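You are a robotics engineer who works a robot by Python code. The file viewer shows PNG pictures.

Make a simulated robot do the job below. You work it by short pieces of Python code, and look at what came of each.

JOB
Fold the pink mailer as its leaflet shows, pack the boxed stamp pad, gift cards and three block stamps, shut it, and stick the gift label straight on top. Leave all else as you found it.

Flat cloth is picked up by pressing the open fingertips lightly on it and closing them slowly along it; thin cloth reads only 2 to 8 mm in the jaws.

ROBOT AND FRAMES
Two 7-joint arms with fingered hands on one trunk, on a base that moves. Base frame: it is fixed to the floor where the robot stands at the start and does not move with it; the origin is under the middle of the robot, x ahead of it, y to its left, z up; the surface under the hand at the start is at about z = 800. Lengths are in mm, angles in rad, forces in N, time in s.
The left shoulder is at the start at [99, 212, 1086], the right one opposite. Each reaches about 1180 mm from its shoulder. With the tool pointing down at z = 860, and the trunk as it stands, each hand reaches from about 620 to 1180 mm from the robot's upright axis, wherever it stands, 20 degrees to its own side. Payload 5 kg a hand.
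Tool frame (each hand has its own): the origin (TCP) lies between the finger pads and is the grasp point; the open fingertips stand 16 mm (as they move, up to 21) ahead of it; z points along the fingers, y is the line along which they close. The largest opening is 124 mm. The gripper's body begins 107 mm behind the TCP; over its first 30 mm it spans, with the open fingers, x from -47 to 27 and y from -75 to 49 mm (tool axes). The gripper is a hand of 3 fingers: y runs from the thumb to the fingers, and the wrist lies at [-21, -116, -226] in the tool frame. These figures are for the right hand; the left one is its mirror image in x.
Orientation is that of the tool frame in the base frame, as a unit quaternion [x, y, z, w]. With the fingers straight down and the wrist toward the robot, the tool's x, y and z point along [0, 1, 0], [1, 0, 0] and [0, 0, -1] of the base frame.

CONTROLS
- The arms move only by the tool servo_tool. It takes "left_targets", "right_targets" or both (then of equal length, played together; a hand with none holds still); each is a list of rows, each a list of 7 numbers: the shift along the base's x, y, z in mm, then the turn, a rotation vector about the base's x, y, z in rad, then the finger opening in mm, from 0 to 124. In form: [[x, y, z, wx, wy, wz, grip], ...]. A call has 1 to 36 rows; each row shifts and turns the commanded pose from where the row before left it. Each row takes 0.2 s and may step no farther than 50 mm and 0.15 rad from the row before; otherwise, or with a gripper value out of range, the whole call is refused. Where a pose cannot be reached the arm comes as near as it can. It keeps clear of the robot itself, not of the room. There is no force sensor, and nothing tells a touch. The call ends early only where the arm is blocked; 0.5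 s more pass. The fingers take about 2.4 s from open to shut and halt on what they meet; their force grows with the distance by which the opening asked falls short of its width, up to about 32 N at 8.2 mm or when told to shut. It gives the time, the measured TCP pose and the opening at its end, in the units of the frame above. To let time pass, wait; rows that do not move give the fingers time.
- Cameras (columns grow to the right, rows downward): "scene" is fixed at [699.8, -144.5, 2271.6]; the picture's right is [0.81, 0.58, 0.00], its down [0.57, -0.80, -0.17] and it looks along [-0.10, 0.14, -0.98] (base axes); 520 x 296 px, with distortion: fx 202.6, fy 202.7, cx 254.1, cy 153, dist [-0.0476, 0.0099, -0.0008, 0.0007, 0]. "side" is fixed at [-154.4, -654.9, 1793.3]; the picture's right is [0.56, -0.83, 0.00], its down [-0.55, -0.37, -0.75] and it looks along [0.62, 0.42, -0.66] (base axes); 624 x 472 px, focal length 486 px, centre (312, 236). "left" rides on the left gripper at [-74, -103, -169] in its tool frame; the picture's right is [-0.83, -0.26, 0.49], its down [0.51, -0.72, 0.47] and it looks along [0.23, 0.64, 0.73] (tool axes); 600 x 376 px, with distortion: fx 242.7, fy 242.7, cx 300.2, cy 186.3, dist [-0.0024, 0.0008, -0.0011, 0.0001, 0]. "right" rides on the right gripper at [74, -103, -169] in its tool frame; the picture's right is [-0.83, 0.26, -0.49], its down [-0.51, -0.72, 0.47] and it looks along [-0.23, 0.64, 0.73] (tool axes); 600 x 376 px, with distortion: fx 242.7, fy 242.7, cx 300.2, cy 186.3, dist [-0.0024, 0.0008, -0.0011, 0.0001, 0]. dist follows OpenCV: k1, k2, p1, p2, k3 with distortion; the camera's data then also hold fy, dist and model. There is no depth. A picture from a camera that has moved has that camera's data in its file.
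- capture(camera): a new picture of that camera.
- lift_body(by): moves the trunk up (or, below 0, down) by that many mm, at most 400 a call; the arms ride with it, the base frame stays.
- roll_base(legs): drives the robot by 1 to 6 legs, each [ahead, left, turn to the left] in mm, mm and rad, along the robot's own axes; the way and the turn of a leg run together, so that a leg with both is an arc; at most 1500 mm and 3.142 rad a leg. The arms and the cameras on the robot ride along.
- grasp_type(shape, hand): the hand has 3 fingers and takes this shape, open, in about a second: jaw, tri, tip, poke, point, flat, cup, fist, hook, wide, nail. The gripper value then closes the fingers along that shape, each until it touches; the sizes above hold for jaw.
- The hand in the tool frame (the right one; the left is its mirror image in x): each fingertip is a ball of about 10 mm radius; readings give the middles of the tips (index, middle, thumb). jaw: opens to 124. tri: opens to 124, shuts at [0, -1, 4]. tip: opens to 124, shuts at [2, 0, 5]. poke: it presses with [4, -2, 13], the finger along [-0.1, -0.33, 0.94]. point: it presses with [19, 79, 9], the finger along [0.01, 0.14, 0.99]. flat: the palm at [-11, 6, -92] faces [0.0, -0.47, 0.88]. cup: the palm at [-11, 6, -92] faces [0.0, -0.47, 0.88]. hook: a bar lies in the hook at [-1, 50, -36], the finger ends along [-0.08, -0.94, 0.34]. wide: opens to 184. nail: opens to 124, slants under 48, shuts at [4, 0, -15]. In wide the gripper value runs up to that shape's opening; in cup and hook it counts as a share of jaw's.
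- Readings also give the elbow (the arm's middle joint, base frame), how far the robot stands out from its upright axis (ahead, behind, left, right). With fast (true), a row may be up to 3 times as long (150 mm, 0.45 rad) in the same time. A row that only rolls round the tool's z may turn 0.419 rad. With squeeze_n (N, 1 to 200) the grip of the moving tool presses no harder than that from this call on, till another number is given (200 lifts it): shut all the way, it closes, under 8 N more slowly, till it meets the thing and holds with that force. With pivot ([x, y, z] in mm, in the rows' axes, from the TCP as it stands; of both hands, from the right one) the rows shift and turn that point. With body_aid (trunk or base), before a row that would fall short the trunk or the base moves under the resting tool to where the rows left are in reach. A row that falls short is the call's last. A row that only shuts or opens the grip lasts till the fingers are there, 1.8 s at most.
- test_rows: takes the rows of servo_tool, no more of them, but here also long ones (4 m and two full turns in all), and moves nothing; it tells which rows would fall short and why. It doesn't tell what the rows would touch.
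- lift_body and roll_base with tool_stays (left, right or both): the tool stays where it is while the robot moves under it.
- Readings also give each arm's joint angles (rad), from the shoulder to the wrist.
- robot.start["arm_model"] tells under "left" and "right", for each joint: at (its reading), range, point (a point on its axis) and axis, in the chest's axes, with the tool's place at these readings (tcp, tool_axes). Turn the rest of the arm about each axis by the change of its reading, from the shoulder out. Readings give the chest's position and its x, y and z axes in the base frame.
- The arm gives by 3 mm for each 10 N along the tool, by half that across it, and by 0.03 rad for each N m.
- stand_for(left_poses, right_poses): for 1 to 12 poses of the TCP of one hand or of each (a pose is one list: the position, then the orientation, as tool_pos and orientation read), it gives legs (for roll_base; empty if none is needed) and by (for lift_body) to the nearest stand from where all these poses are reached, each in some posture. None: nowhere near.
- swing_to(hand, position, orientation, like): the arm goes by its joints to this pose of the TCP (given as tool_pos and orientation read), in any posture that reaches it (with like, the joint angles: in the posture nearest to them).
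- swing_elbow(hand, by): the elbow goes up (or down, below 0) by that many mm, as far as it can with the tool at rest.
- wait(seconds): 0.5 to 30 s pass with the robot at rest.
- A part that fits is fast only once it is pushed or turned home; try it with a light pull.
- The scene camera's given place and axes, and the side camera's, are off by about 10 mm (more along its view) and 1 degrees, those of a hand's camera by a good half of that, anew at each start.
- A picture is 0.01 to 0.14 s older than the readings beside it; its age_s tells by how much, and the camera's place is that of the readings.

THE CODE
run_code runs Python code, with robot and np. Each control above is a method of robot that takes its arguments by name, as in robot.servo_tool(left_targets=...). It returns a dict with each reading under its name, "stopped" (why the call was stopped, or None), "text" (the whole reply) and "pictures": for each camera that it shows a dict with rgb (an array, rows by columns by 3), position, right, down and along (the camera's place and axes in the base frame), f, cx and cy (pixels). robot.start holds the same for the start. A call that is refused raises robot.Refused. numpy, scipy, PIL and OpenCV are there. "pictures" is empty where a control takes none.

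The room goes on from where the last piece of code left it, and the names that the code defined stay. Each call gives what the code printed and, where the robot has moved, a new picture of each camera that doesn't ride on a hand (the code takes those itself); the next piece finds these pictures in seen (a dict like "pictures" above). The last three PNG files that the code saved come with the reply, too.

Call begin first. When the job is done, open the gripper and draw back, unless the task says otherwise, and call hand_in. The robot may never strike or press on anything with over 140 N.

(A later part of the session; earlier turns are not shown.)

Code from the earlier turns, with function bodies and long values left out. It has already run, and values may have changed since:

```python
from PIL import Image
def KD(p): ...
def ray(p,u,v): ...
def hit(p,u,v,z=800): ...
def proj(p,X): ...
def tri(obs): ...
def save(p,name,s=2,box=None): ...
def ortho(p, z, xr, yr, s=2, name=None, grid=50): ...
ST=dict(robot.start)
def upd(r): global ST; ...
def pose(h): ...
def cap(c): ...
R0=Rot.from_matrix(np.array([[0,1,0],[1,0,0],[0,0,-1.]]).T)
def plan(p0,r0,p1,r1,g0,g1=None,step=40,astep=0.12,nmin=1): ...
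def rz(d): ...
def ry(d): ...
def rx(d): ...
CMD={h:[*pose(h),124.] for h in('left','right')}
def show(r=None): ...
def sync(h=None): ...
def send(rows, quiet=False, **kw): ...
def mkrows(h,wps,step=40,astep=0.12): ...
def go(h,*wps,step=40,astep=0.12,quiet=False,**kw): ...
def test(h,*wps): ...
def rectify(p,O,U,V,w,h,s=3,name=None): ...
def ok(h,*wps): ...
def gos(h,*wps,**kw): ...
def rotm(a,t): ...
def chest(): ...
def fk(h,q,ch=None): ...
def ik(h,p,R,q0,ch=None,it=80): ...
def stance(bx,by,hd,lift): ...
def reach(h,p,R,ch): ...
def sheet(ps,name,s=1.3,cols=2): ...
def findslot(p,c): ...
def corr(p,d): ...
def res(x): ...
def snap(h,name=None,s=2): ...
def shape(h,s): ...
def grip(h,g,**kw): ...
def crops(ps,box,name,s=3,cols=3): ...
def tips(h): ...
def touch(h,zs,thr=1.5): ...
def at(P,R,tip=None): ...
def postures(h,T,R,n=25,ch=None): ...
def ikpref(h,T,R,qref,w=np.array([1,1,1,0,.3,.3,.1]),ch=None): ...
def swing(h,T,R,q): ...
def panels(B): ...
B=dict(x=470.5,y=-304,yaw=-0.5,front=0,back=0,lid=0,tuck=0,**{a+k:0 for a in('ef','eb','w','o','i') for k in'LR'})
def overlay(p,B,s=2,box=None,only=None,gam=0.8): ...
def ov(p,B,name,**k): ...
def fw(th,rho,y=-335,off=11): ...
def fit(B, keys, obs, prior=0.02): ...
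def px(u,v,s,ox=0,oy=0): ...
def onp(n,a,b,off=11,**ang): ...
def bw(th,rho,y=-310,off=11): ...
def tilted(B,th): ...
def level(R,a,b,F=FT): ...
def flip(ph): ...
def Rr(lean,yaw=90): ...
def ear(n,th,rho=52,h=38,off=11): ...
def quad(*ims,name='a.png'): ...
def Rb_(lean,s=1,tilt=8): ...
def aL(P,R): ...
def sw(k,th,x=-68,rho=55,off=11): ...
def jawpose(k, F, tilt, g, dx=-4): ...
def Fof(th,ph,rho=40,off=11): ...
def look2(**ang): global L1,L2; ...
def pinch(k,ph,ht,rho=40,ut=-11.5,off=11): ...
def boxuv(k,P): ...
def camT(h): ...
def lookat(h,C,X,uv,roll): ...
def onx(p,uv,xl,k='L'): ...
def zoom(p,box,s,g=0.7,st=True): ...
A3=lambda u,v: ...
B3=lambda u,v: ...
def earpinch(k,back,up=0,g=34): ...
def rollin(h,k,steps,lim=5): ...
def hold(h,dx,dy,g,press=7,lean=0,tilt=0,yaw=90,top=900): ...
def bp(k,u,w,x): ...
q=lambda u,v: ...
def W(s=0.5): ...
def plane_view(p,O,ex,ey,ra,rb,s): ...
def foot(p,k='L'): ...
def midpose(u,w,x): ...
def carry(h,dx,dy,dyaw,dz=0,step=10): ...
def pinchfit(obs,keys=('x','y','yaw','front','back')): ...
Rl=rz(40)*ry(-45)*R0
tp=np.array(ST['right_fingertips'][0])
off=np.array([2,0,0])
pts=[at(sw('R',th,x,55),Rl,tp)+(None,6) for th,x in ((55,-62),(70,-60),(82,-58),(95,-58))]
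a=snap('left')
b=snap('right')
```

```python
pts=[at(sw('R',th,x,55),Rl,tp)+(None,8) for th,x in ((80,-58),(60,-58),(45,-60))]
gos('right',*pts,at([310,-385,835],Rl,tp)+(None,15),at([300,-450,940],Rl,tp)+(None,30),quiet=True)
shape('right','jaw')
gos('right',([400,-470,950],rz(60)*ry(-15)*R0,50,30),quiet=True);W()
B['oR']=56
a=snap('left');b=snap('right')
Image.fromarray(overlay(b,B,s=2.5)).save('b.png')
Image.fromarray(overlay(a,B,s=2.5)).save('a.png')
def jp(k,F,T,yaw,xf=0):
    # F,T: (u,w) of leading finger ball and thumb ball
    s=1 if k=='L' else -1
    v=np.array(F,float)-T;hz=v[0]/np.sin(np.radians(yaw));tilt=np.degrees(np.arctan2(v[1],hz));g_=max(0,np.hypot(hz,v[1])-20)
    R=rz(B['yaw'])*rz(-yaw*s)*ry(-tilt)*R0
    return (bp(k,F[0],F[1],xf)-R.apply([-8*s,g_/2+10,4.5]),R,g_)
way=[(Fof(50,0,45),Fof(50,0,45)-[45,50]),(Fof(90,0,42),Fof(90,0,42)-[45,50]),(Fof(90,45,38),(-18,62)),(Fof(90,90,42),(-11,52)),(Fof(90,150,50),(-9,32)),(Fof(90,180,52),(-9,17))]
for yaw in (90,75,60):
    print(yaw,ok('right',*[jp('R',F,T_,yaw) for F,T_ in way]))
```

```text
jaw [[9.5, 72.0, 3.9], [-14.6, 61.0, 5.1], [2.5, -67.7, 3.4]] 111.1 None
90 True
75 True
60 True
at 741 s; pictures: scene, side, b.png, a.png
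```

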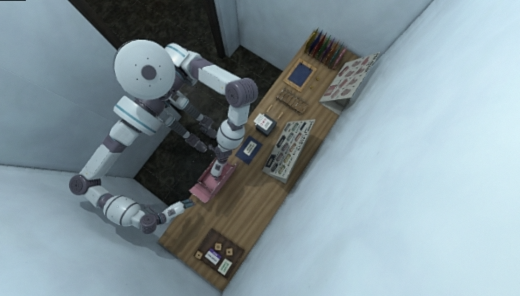

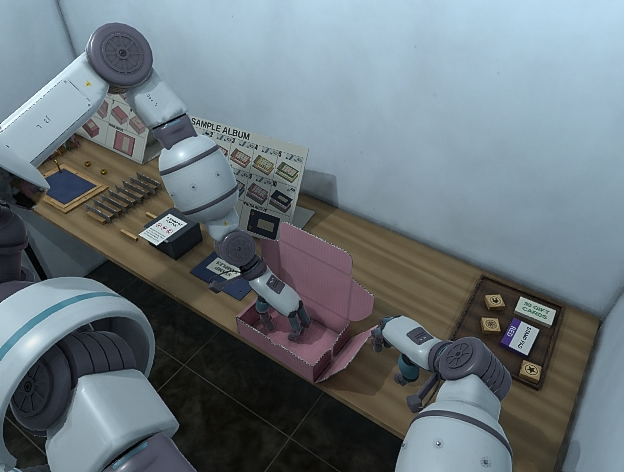

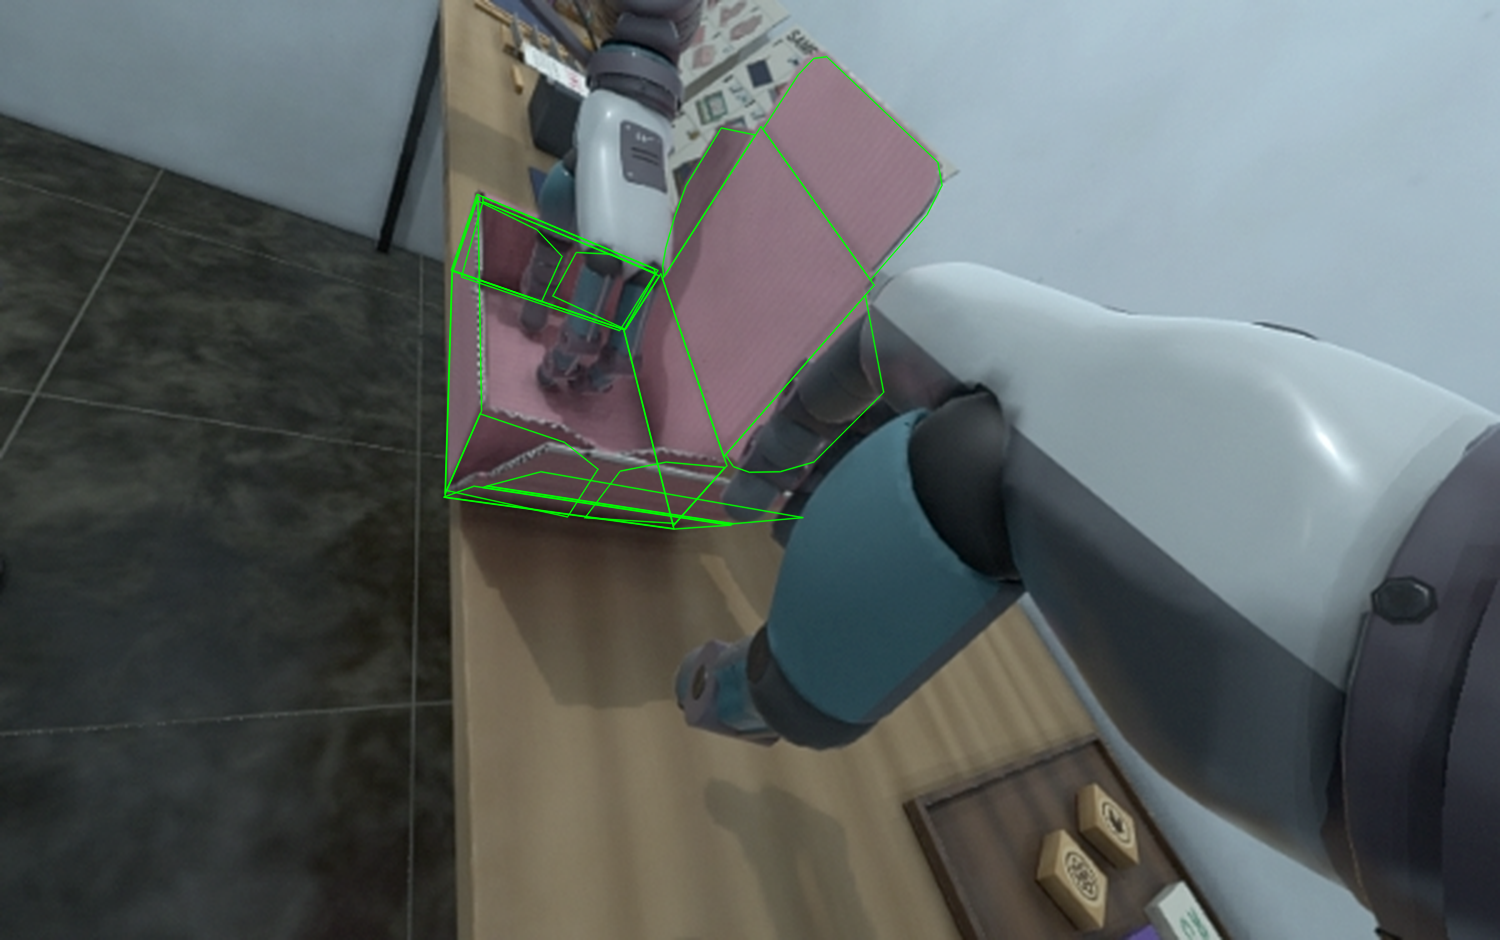

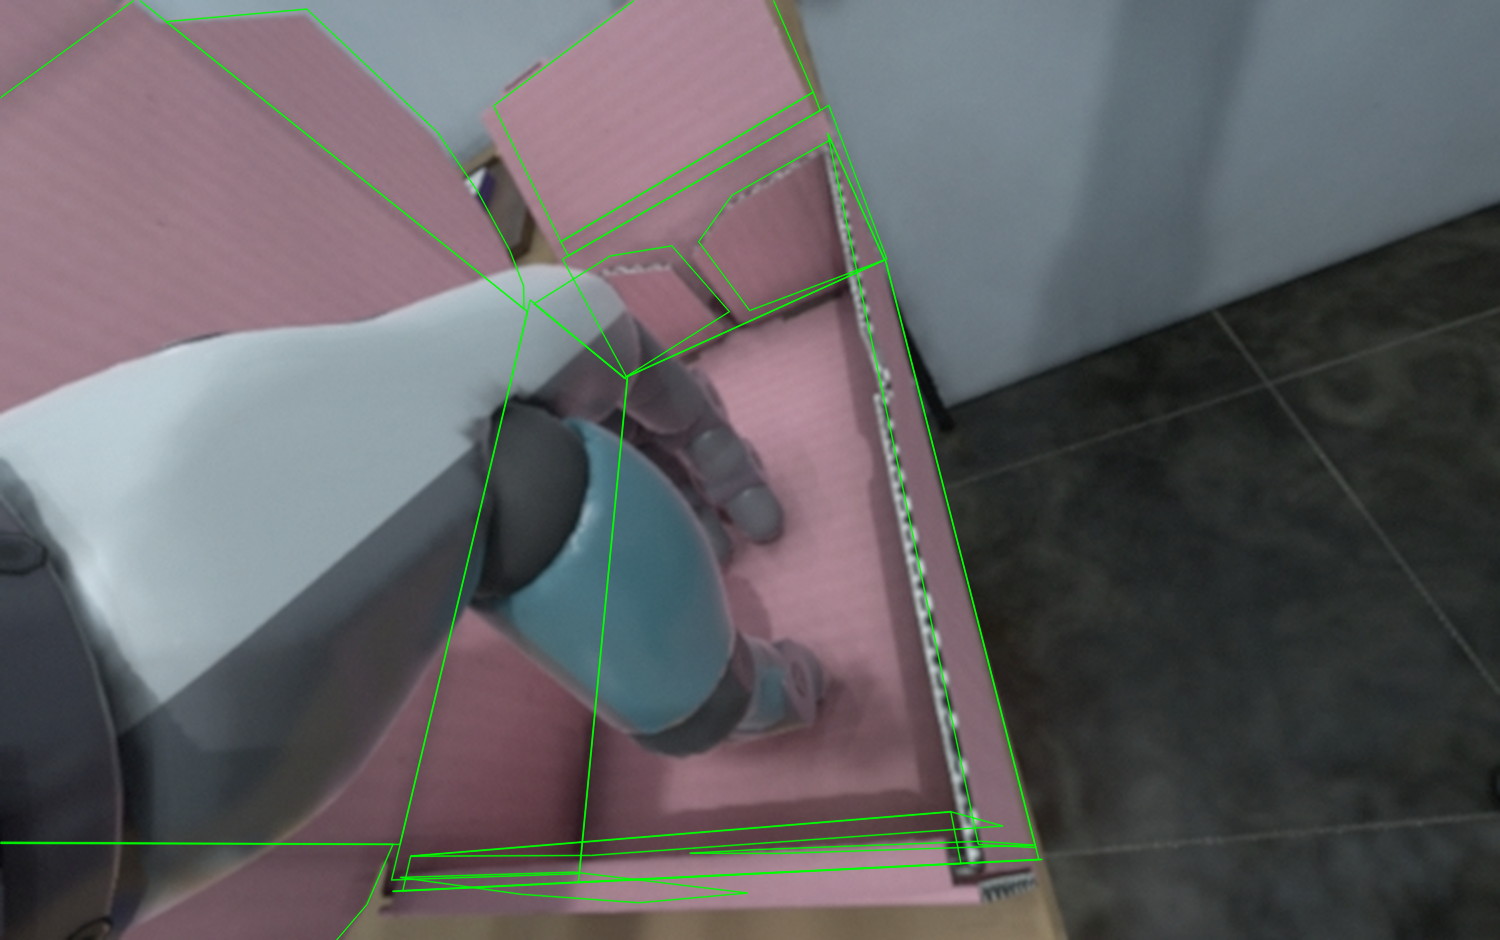

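```python
obs=[(b,'base',(-74.3,-115.5),q(449,490)),(b,'front',(-67.5,-113),q(484,408)),(b,'front',(-67.5,113),q(479,196)),(b,'iR',(-68,-66),q(551,444)),
     (b,'wL',(117,58),q(723,125)),(b,'efR',(-49,-70),q(592,448)),(b,'ebR',(49,-70),q(622,452)),
     (a,'oL',(-75,68),q(984,899)),(a,'iR',(68,-66),q(482,116)),(a,'front',(-67.5,-113),q(826,148)),(a,'front',(-67.5,113),q(974,862)),(a,'ebR',(49,-70),q(671,266))]
fit(B,['x','y','yaw','front','back','oR','efR','ebR'],obs)
go('left',(CMD['left'][0]+[0,0,14],None,None,4),quiet=True)
hold('left',-8,44,20,press=7,yaw=72,top=835)
print(boxuv('R',tips('left')))
a=snap('left');b=snap('right')
quad(overlay(b,B,s=1.5),overlay(a,B,s=1.5))
```

```text
{'x': 419.8, 'y': -208.6, 'yaw': -1.9, 'front': 90.2, 'back': 86.9, 'oR': 59.1, 'efR': 95.8, 'ebR': 90.7} res [-0.2  0.8  0.6 -0.7  0.2 -0.4 -1.3  0.7 -0.8  0.5  1.9 -0.6 -1.3  0.6 -0.  -3.2 -1.5 -1.9 -1.3 -2.7  0.3  4.2 -1.5  0.2]
left [ 413.6 -164.5  819.2] cmd-err [ 0.4 -0.1  7.2] ang 0.003 gap 20.0 elb [399.0, 194.3, 1418.2]
right [ 396.7 -470.5  949.7] cmd-err [-3.3 -0.5 -0.3] ang 0.003 gap 48.7 elb [-109.3, -678.0, 1136.4]
[[139.2  12.   -8.6]
 [145.1  11.9  12.8]
 [179.4  13.6 -14.5]]
at 745 s; pictures: scene, side, a.png
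```

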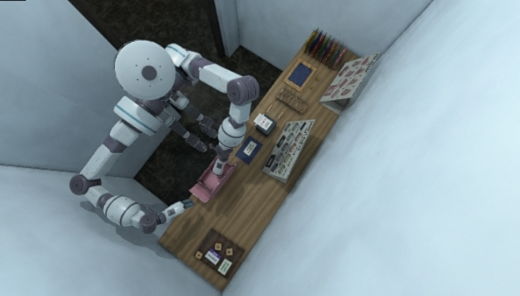

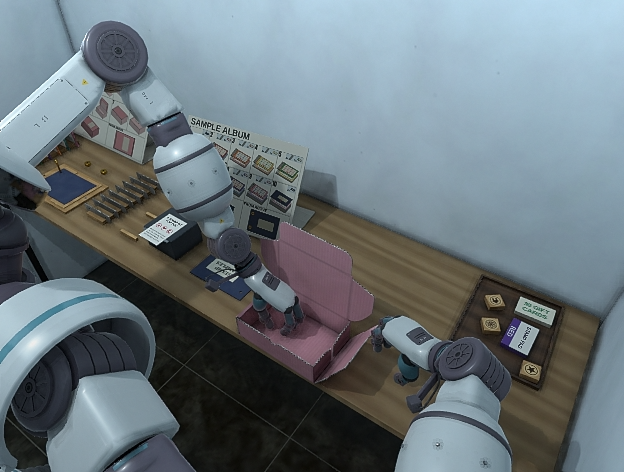

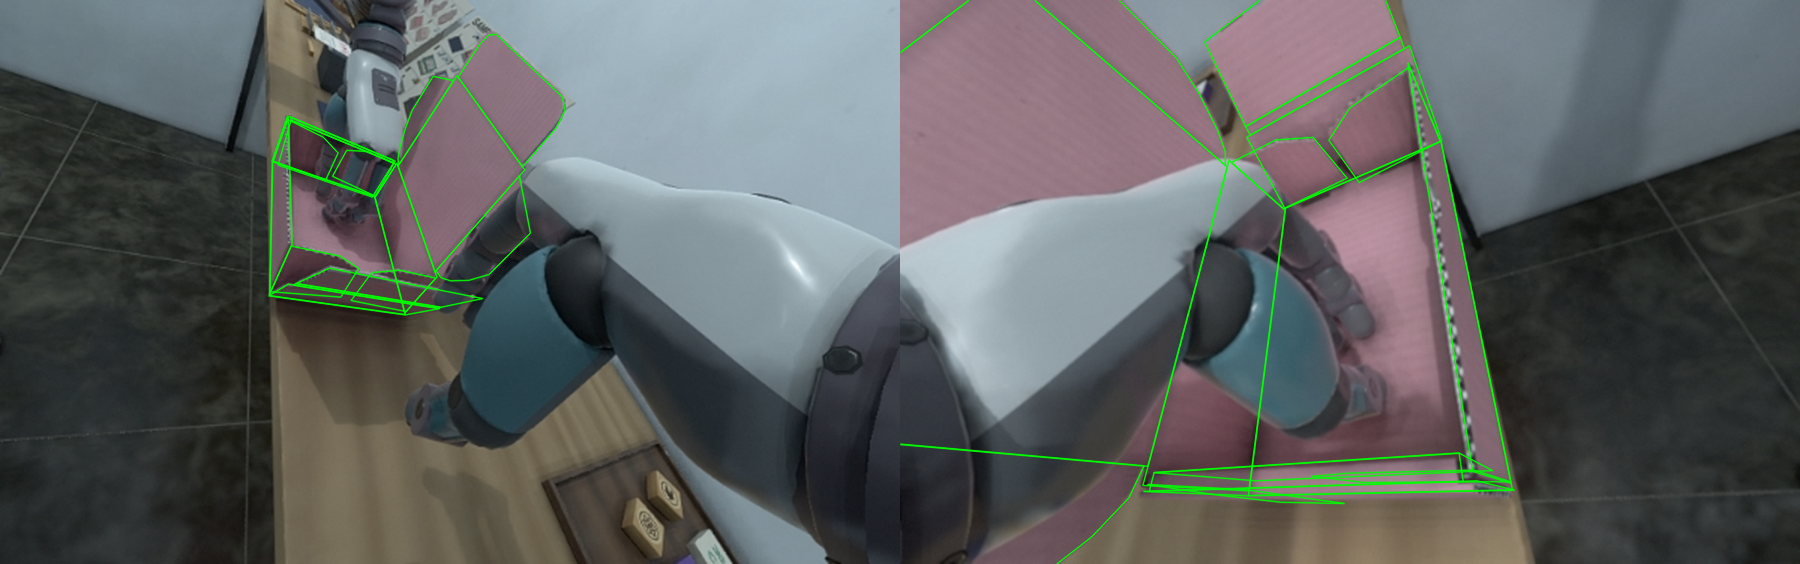

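```python
def FT_(F): return (F,np.array(F)-[45,50])
gos('right',jp('R',*FT_((-118,112)),70,-10)+(20,),jp('R',*FT_(Fof(52,0,42)),70,-10)+(15,),quiet=True)
print(ST['stands out'],ST['right_elbow'])
pts=[jp('R',*FT_(Fof(th,0,40)),y_,-10)+(7,) for th,y_ in((62,72),(75,75),(90,78))]
pts+=[jp('R',Fof(90,15,38),(-45,68),80,-10)+(6,),jp('R',Fof(90,30,37),(-30,65),82,-10)+(6,),jp('R',Fof(90,45,36),(-19,60),85,-10)+(6,)]
gos('right',*pts,astep=0.05,quiet=True);W();show();print(boxuv('R',tips('right')),Fof(90,45,36),ST['stands out'])
B.update(oR=90,iR=45)
a=snap('left');b=snap('right')
quad(overlay(b,B,s=1.5),overlay(a,B,s=1.5))
```

```text
[628.0, 260.0, 291.0, 742.0] [-109.1, -611.0, 982.5]
left [ 413.7 -164.1  819.1] cmd-err [0.5 0.3 7.1] ang 0.006 gap 20.6 elb [398.8, 192.7, 1417.7]
right [ 409.3 -329.6  891.6] cmd-err [-2.6 -2.3  2.7] ang 0.003 gap 42.6 elb [-41.3, -603.4, 959.9]
[[ 18.9 111.6 -12.3]
 [ 16.2 110.8  10. ]
 [-22.8  62.4  -8.3]] [ 20.5 108.2] [628.0, 260.0, 291.0, 689.0]
at 752 s; pictures: scene, side, a.png
```

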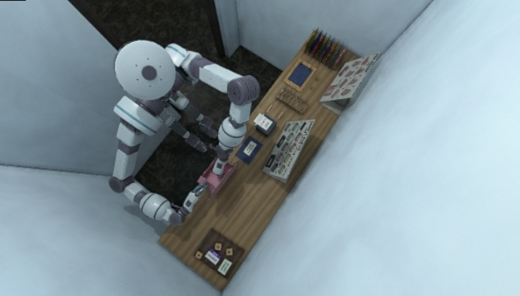

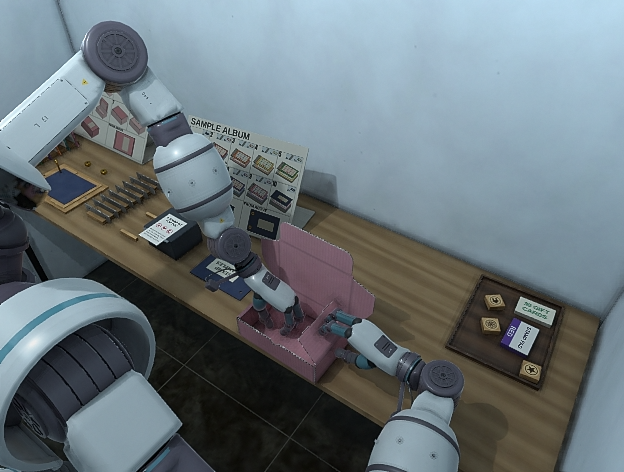

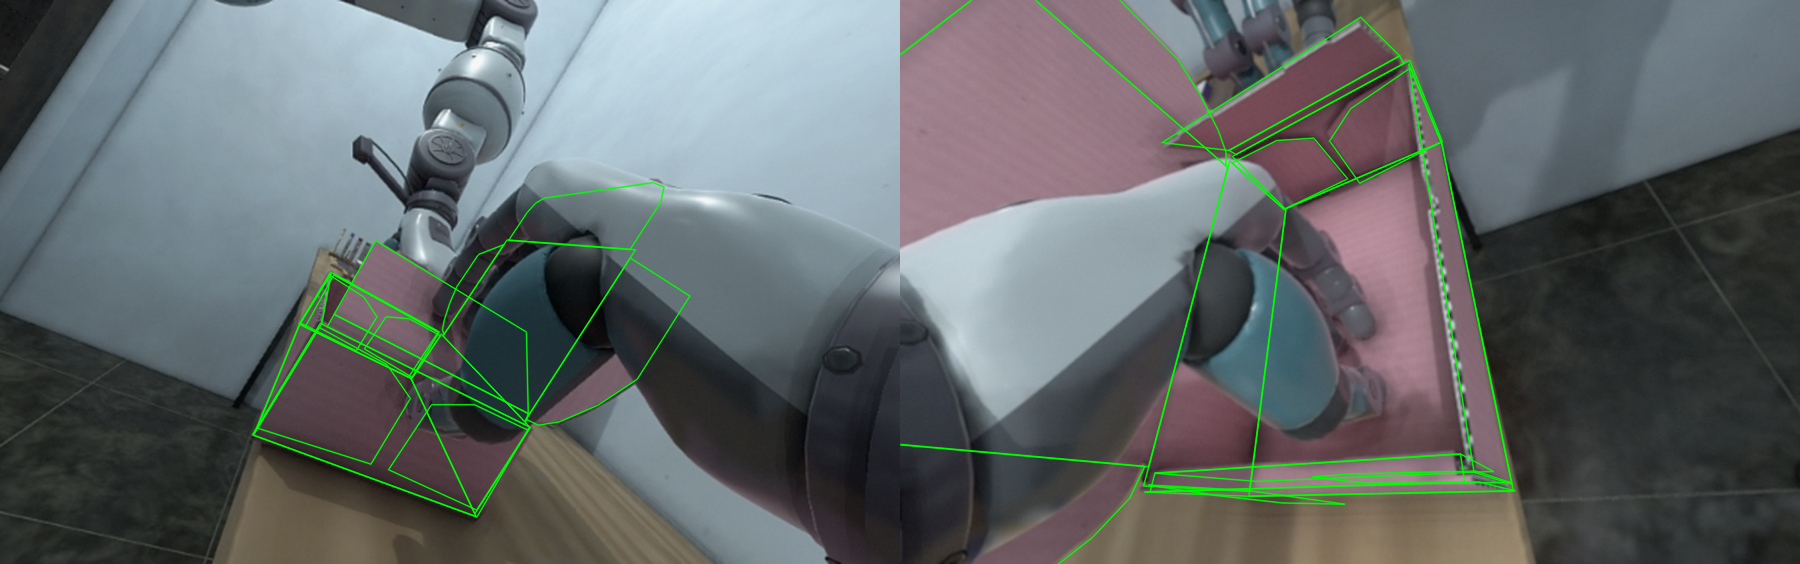

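```python
def roll2(lst,lim=8):
    ims=[]
    for ph,rho,ut,ht in lst:
        F=Fof(90,ph,rho)
        go('right',jp('R',F,(ut,ht),90,-12)+(4,),astep=0.05,quiet=True);W()
        e=pose('right')[0]-CMD['right'][0];t=boxuv('R',tips('right'))
        print(ph,'err',e,'F',t[:2,:2].mean(0),'want',F,'T',t[2,:2])
        B['iR']=ph;ims.append(overlay(snap('left'),B,s=3,box=(190,10,380,160),only=['oR','rR','iR']))
        if e[2]>lim: print('resist');break
    return ims
ims=roll2([(60,37,-11,57),(75,39,-8,55),(90,41,-7,53),(105,43,-7,50),(120,45,-7,46),(135,47,-7,40)])
quad(*ims)
```

```text
60 err [-2.  -2.8 -0.4] F [ 27.2 101.1] want [ 30.3 102.5] T [-14.9  56. ]
75 err [-0.7 -2.8  0.7] F [35.5 94.5] want [39.4 94.7] T [-12.2  56.1]
90 err [-1.5 -2.9  1.9] F [42.  86.2] want [46.3 84.3] T [-10.5  54.5]
105 err [-1.4 -1.7  1.7] F [47.5 73.7] want [50.3 72.1] T [-11.1  51.6]
120 err [-1.8 -1.8  1.8] F [48.2 61.2] want [51.  58.8] T [-11.4  48.6]
135 err [-2.2 -2.6  2.6] F [42.6 48. ] want [47.9 45.4] T [-10.4  43.5]
at 763 s; pictures: scene, side, a.png
```

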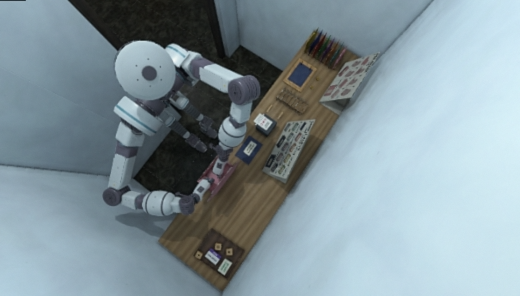

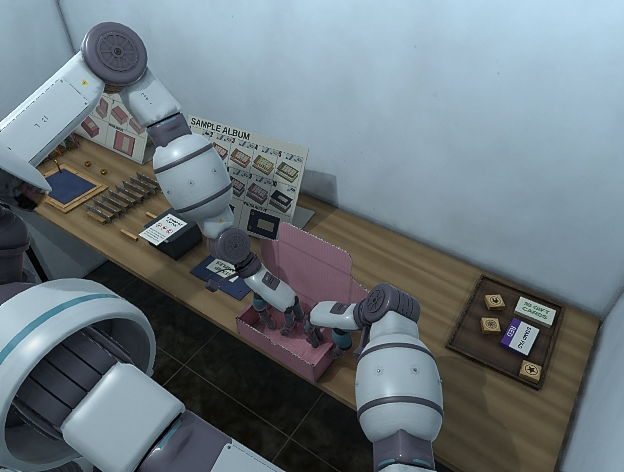

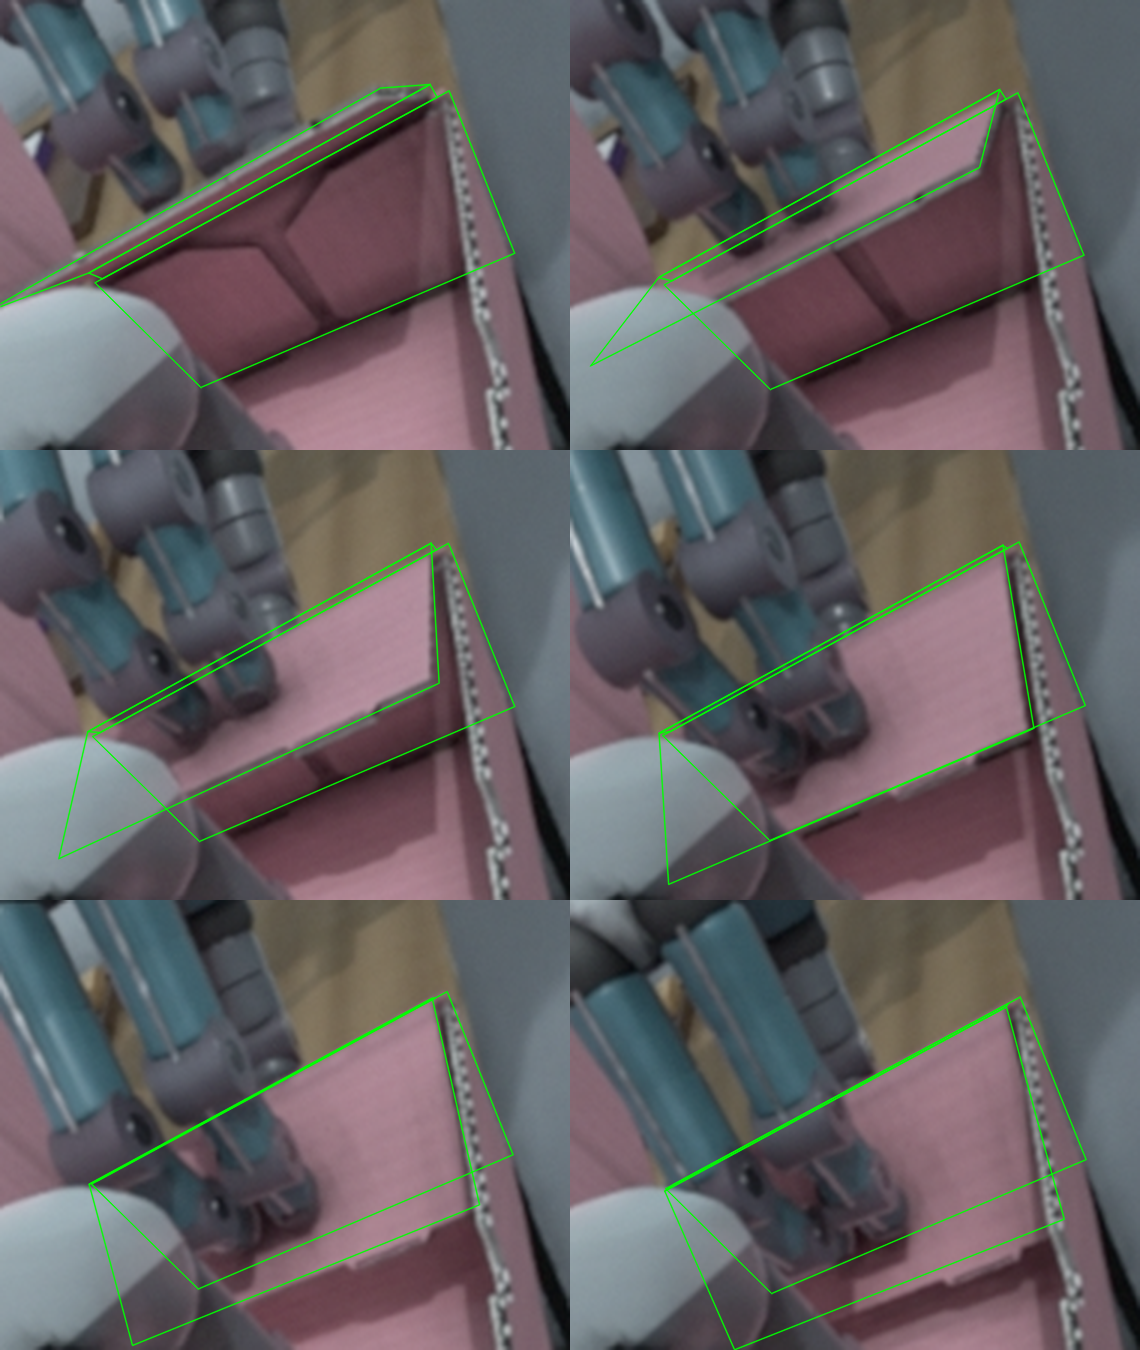

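```python
ims=roll2([(147,49,-7,35),(158,51,-7,28),(168,53,-7,21)])
quad(*ims)
b=snap('right');save(b,'b.png',2)
```

```text
147 err [-2.  -2.5  1.6] F [36.9 36.9] want [43.1 35. ] T [-10.7  38. ]
158 err [-1.8 -0.9  4.8] F [33.3 32. ] want [36.7 26.3] T [-8.7 33.3]
168 err [-1.2  1.1  9.1] F [29.7 28.8] want [29.2 19.2] T [-7.1 31.8]
resist
at 768 s; pictures: scene, side, a.png, b.png
```

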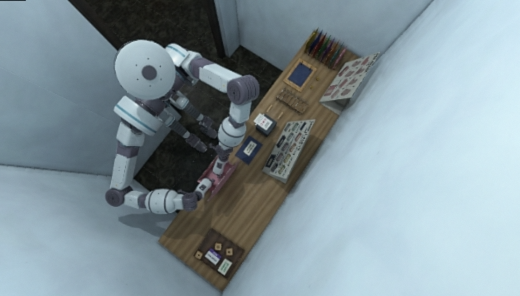

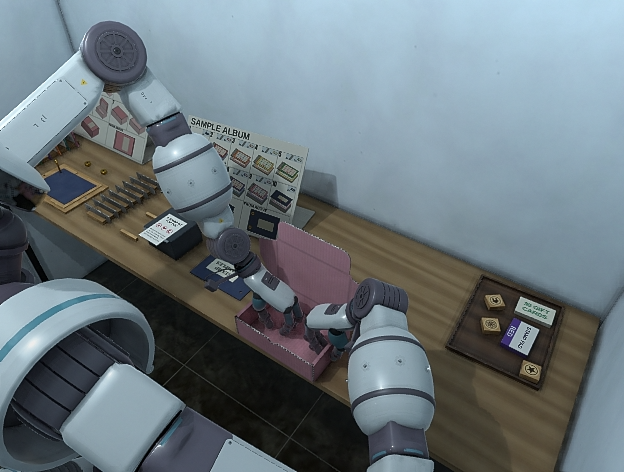

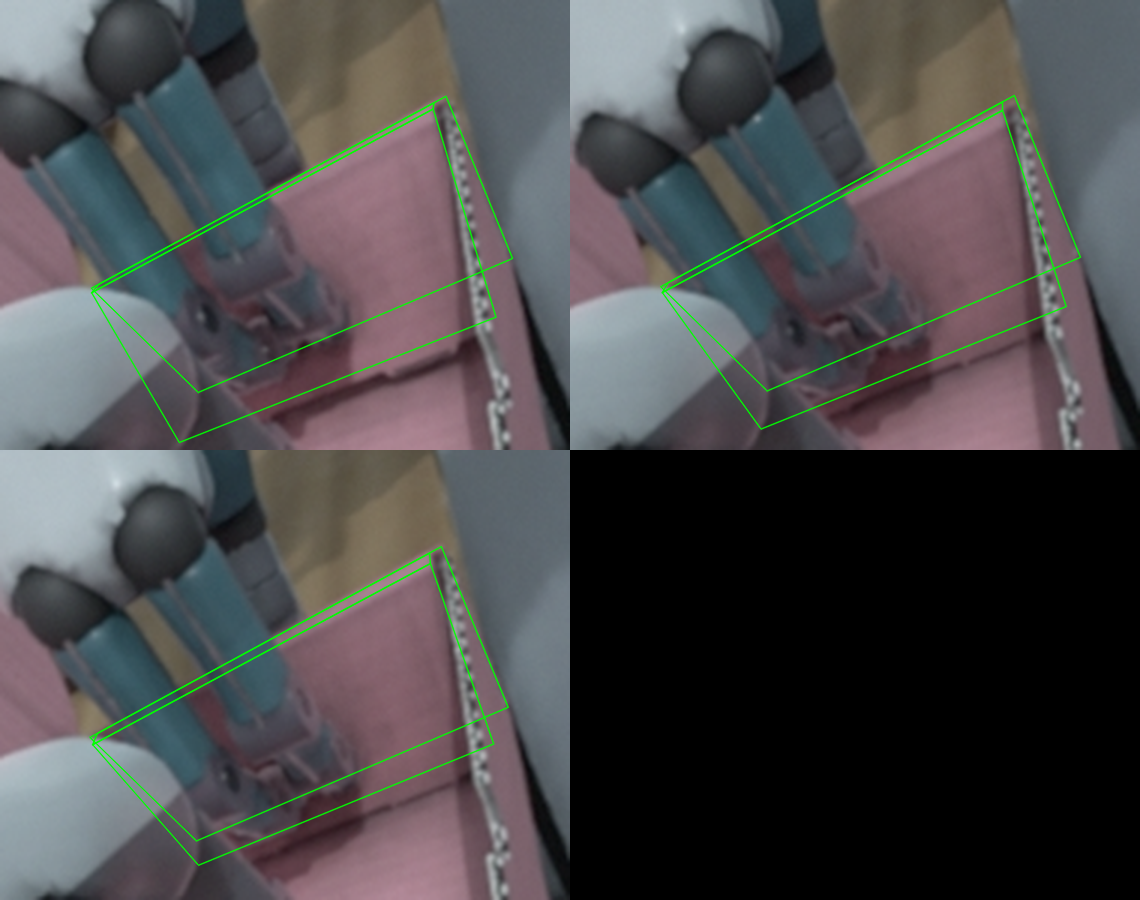

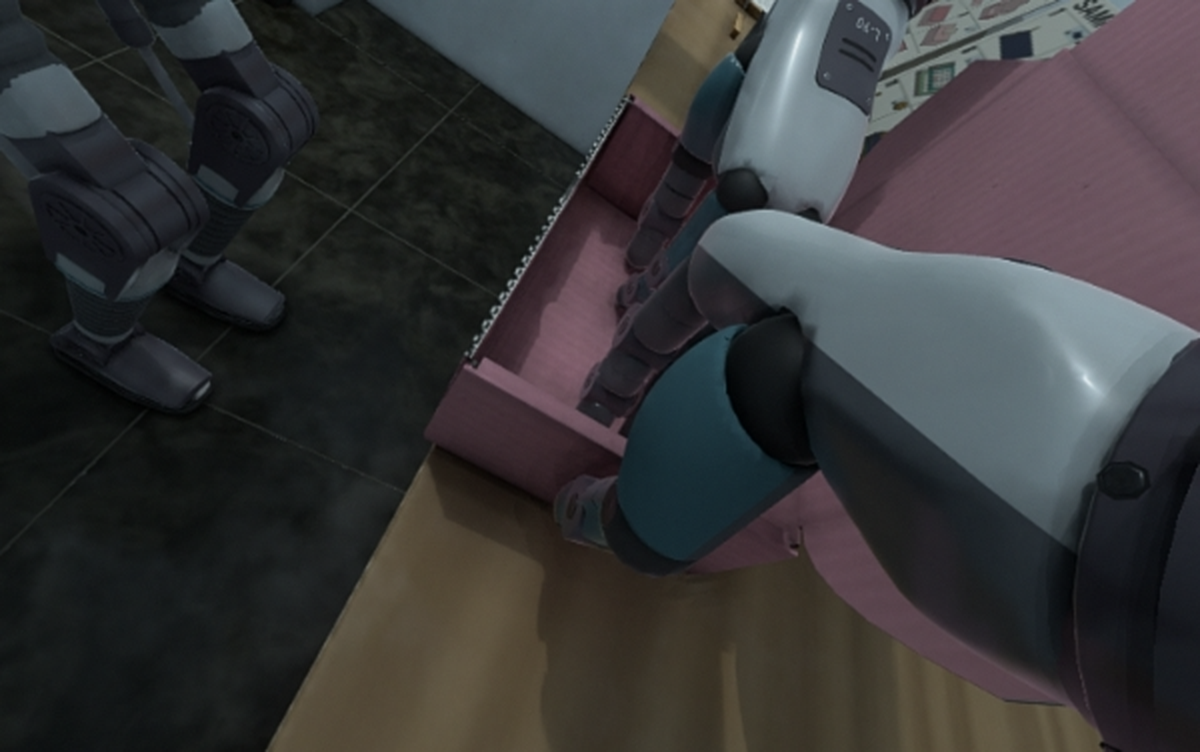

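```python
B['iR']=180
ims=[zoom(snap('left'),(210,10,380,150),4)]
P=jp('R',(18.5,24),(-10,24),90,-12)
go('right',(P[0],P[1],CMD['right'][2],2),astep=0.04,quiet=True);W()
print(boxuv('R',tips('right'))[:,:2].ravel(),pose('right')[0]-CMD['right'][0])
ims.append(zoom(snap('left'),(210,10,380,150),4))
grip('right',0,squeeze_n=200);W()
print(boxuv('R',tips('right'))[:,:2].ravel(),pose('right')[0]-CMD['right'][0])
ims.append(zoom(snap('left'),(210,10,380,150),4))
ims.append(zoom(snap('right'),(190,130,360,270),4))
quad(*ims)
```

```text
[ 26.1  29.6  26.2  30.4 -11.5  32.2] [-1.9  2.8  5.6]
gap 21.4 [[8.7, 18.1, 4.3], [-15.8, 19.0, 4.1], [-0.1, -16.6, 2.3]]
[ 24.7  30.1  25.5  30.3 -10.   31.7] [-1.5  2.4  5.7]
at 771 s; pictures: scene, side, a.png
```

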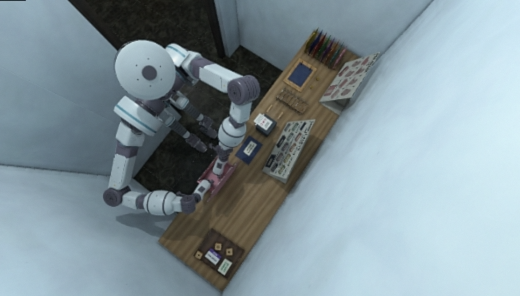

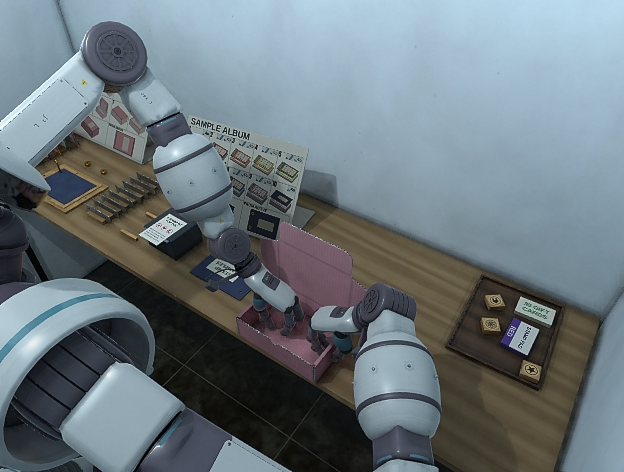

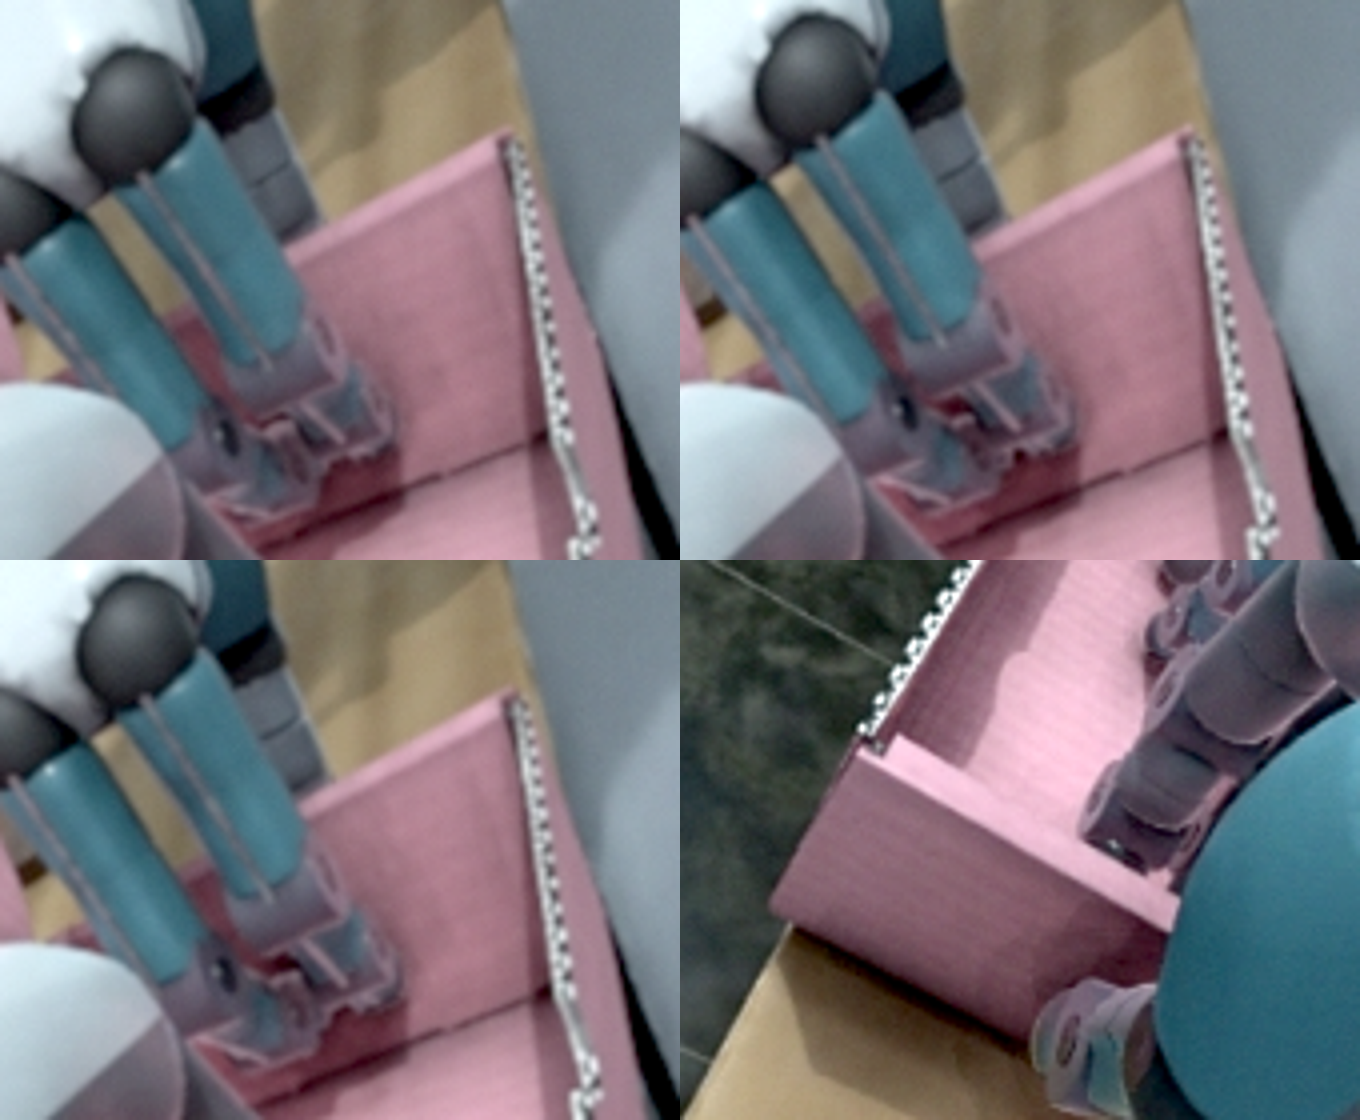

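```python
ims=[]
for i in range(3):
    go('right',(CMD['right'][0]+[0,0,3],None,0,2),quiet=True);W(0.8)
    t=boxuv('R',tips('right'));d=t[:2,0].mean()-t[2,0]
    print(t[:,:2].ravel(),d,pose('right')[0]-CMD['right'][0])
    ims.append(zoom(snap('left'),(210,10,380,150),4))
    if d<27:break
quad(*ims)
```

```text
[ 19.1  31.7  19.4  32.1 -11.7  33.2] 30.994450759844852 [-1.1 -0.2  2.6]
[ 14.1  30.2  14.7  32.  -10.3  32.2] 24.69671894835026 [-0.6 -1.4 -0.6]
at 775 s; pictures: scene, side, a.png
```

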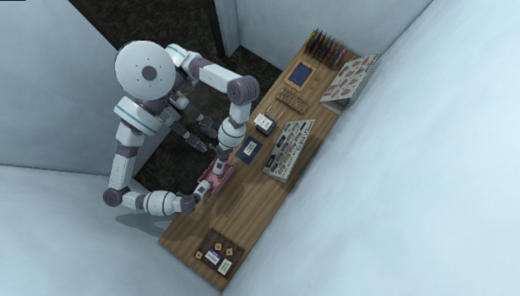

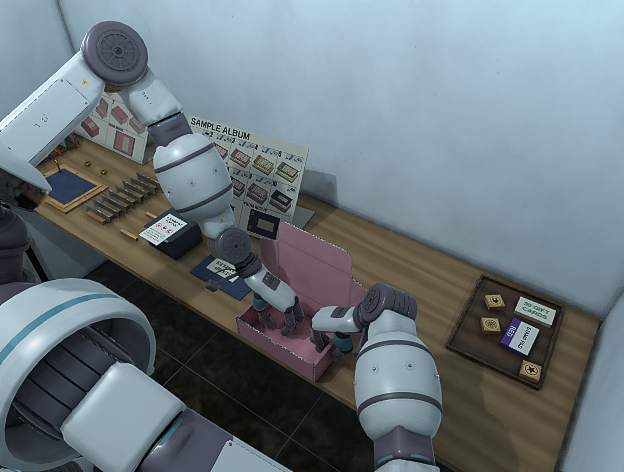

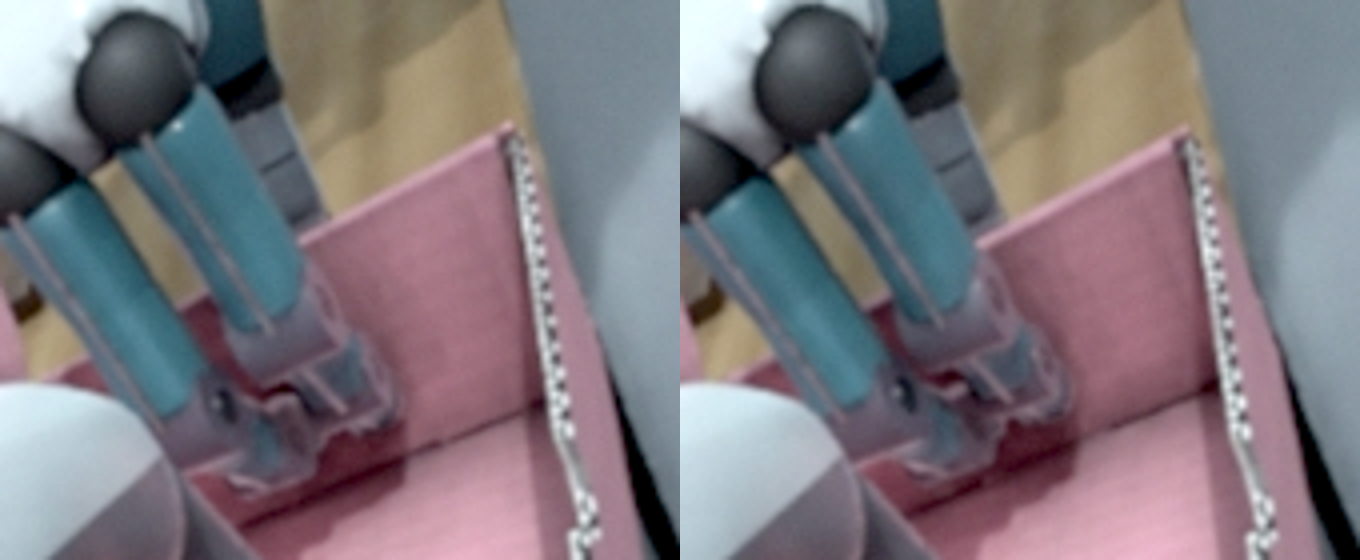

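```python
p=CMD['right'][0].copy()
go('right',(p-[0,0,16],None,0,2),quiet=True);W()
print(boxuv('R',tips('right'))[:,:2].ravel(),pose('right')[0]-CMD['right'][0])
ims=[zoom(snap('left'),(210,10,380,150),4),zoom(snap('right'),(190,130,360,270),4)]
go('right',(p-[0,0,5],None,0,3),quiet=True)
grip('right',40);W()
print(boxuv('R',tips('right'))[:,:2].ravel(),pose('right')[0]-CMD['right'][0])
ims+=[zoom(snap('left'),(210,10,380,150),4),zoom(snap('right'),(190,130,360,270),4)]
quad(*ims)
```

```text
[15.4 28.8 15.7 29.9 -8.2 30.9] [ 0.  -0.6 13.4]
gap 40.5 [[9.5, 30.5, 5.2], [-16.1, 29.0, 5.6], [-0.7, -31.1, 3.1]]
[ 34.6  26.2  33.1  25.8 -27.   28.3] [-0.1 -0.1  1.9]
at 781 s; pictures: scene, side, a.png
```

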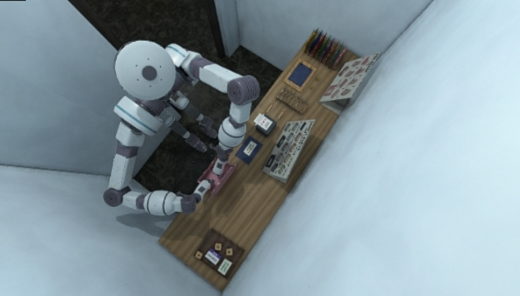

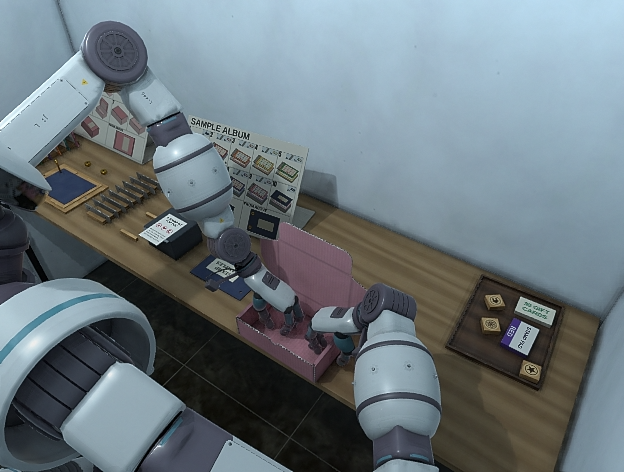

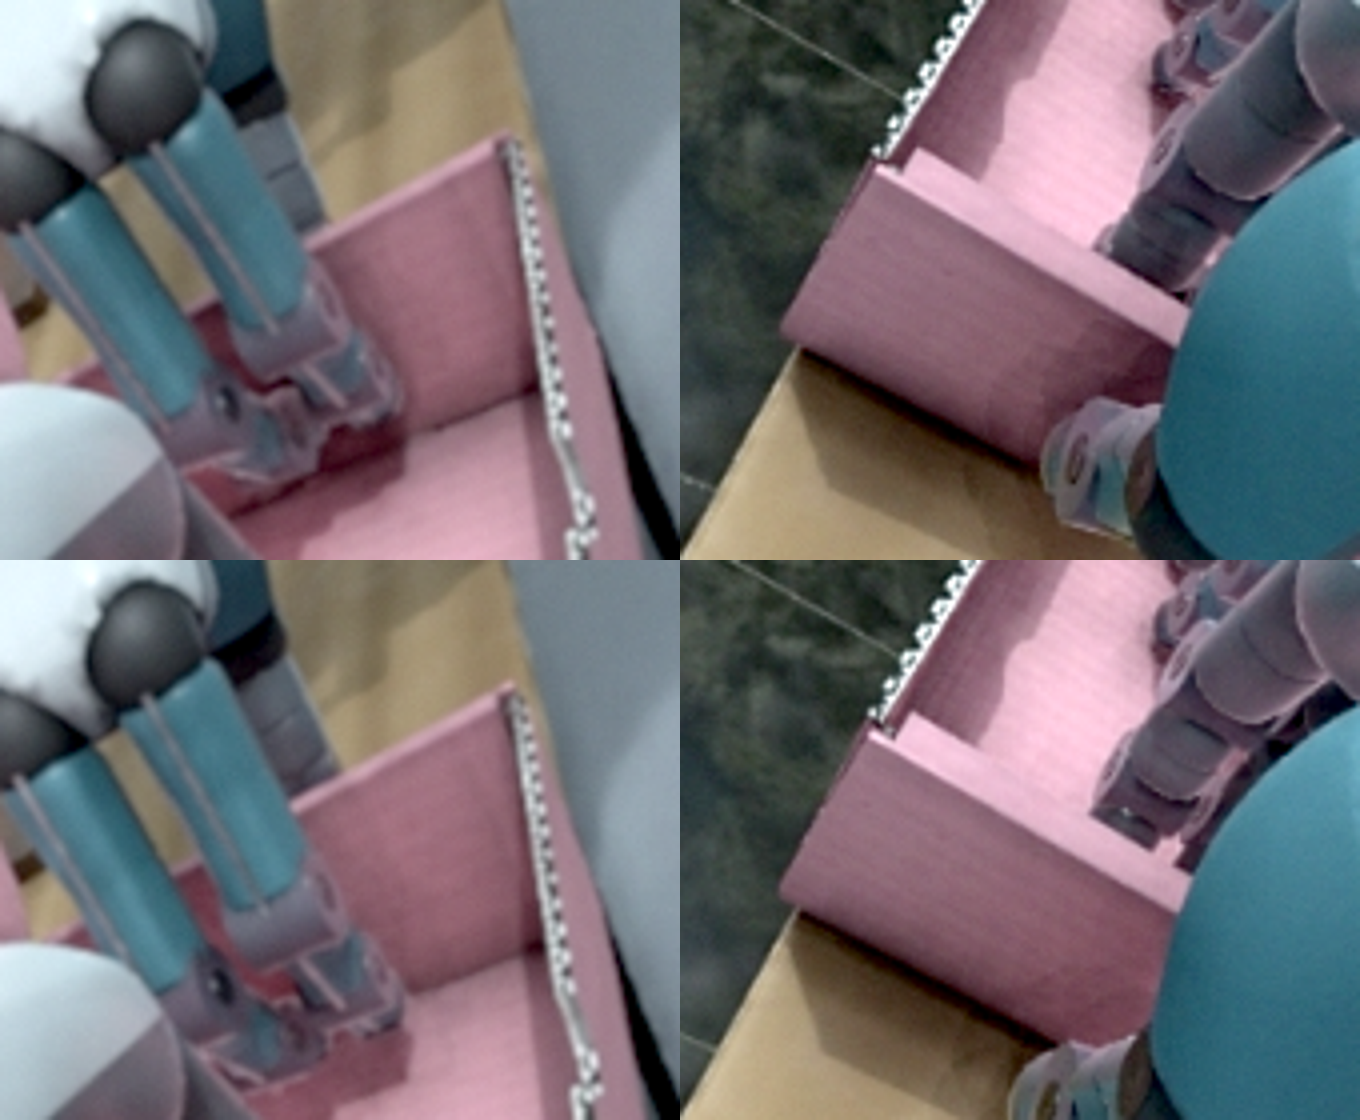

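```python
p=CMD['left'][0]
go('left',(p+[0,0,15],None,None,5),(p+[0,5,110],None,None,25),quiet=True)
gos('left',([440,-40,960],rz(-65)*ry(-10)*R0,40,30),quiet=True)
grip('right',0,squeeze_n=20);W()
carry('right',55,-8,3.5,dz=2.5);W()
go('right',(CMD['right'][0]-[0,0,1.5],None,None,2),quiet=True)
grip('right',44,squeeze_n=200)
go('right',(CMD['right'][0]+[0,0,85],None,44,15),quiet=True)
gos('right',([480,-370,950],rz(55)*ry(-5)*R0,60,30),quiet=True);W()
B['iR']=180;B['oR']=90;B['efR']=B['ebR']=B['efL']=B['ebL']=90
a=snap('left');b=snap('right')
Image.fromarray(overlay(b,B,s=2.5)).save('b.png')
Image.fromarray(overlay(a,B,s=2.5)).save('a.png')
```

```text
gap 6.2 [[8.6, 10.7, 5.0], [-14.2, 12.2, 5.1], [0.2, -16.4, 3.3]]
gap 43.4 [[7.6, 31.4, 4.6], [-15.3, 31.3, 4.8], [-0.5, -33.4, 2.7]]
at 796 s; pictures: scene, side, b.png, a.png
```

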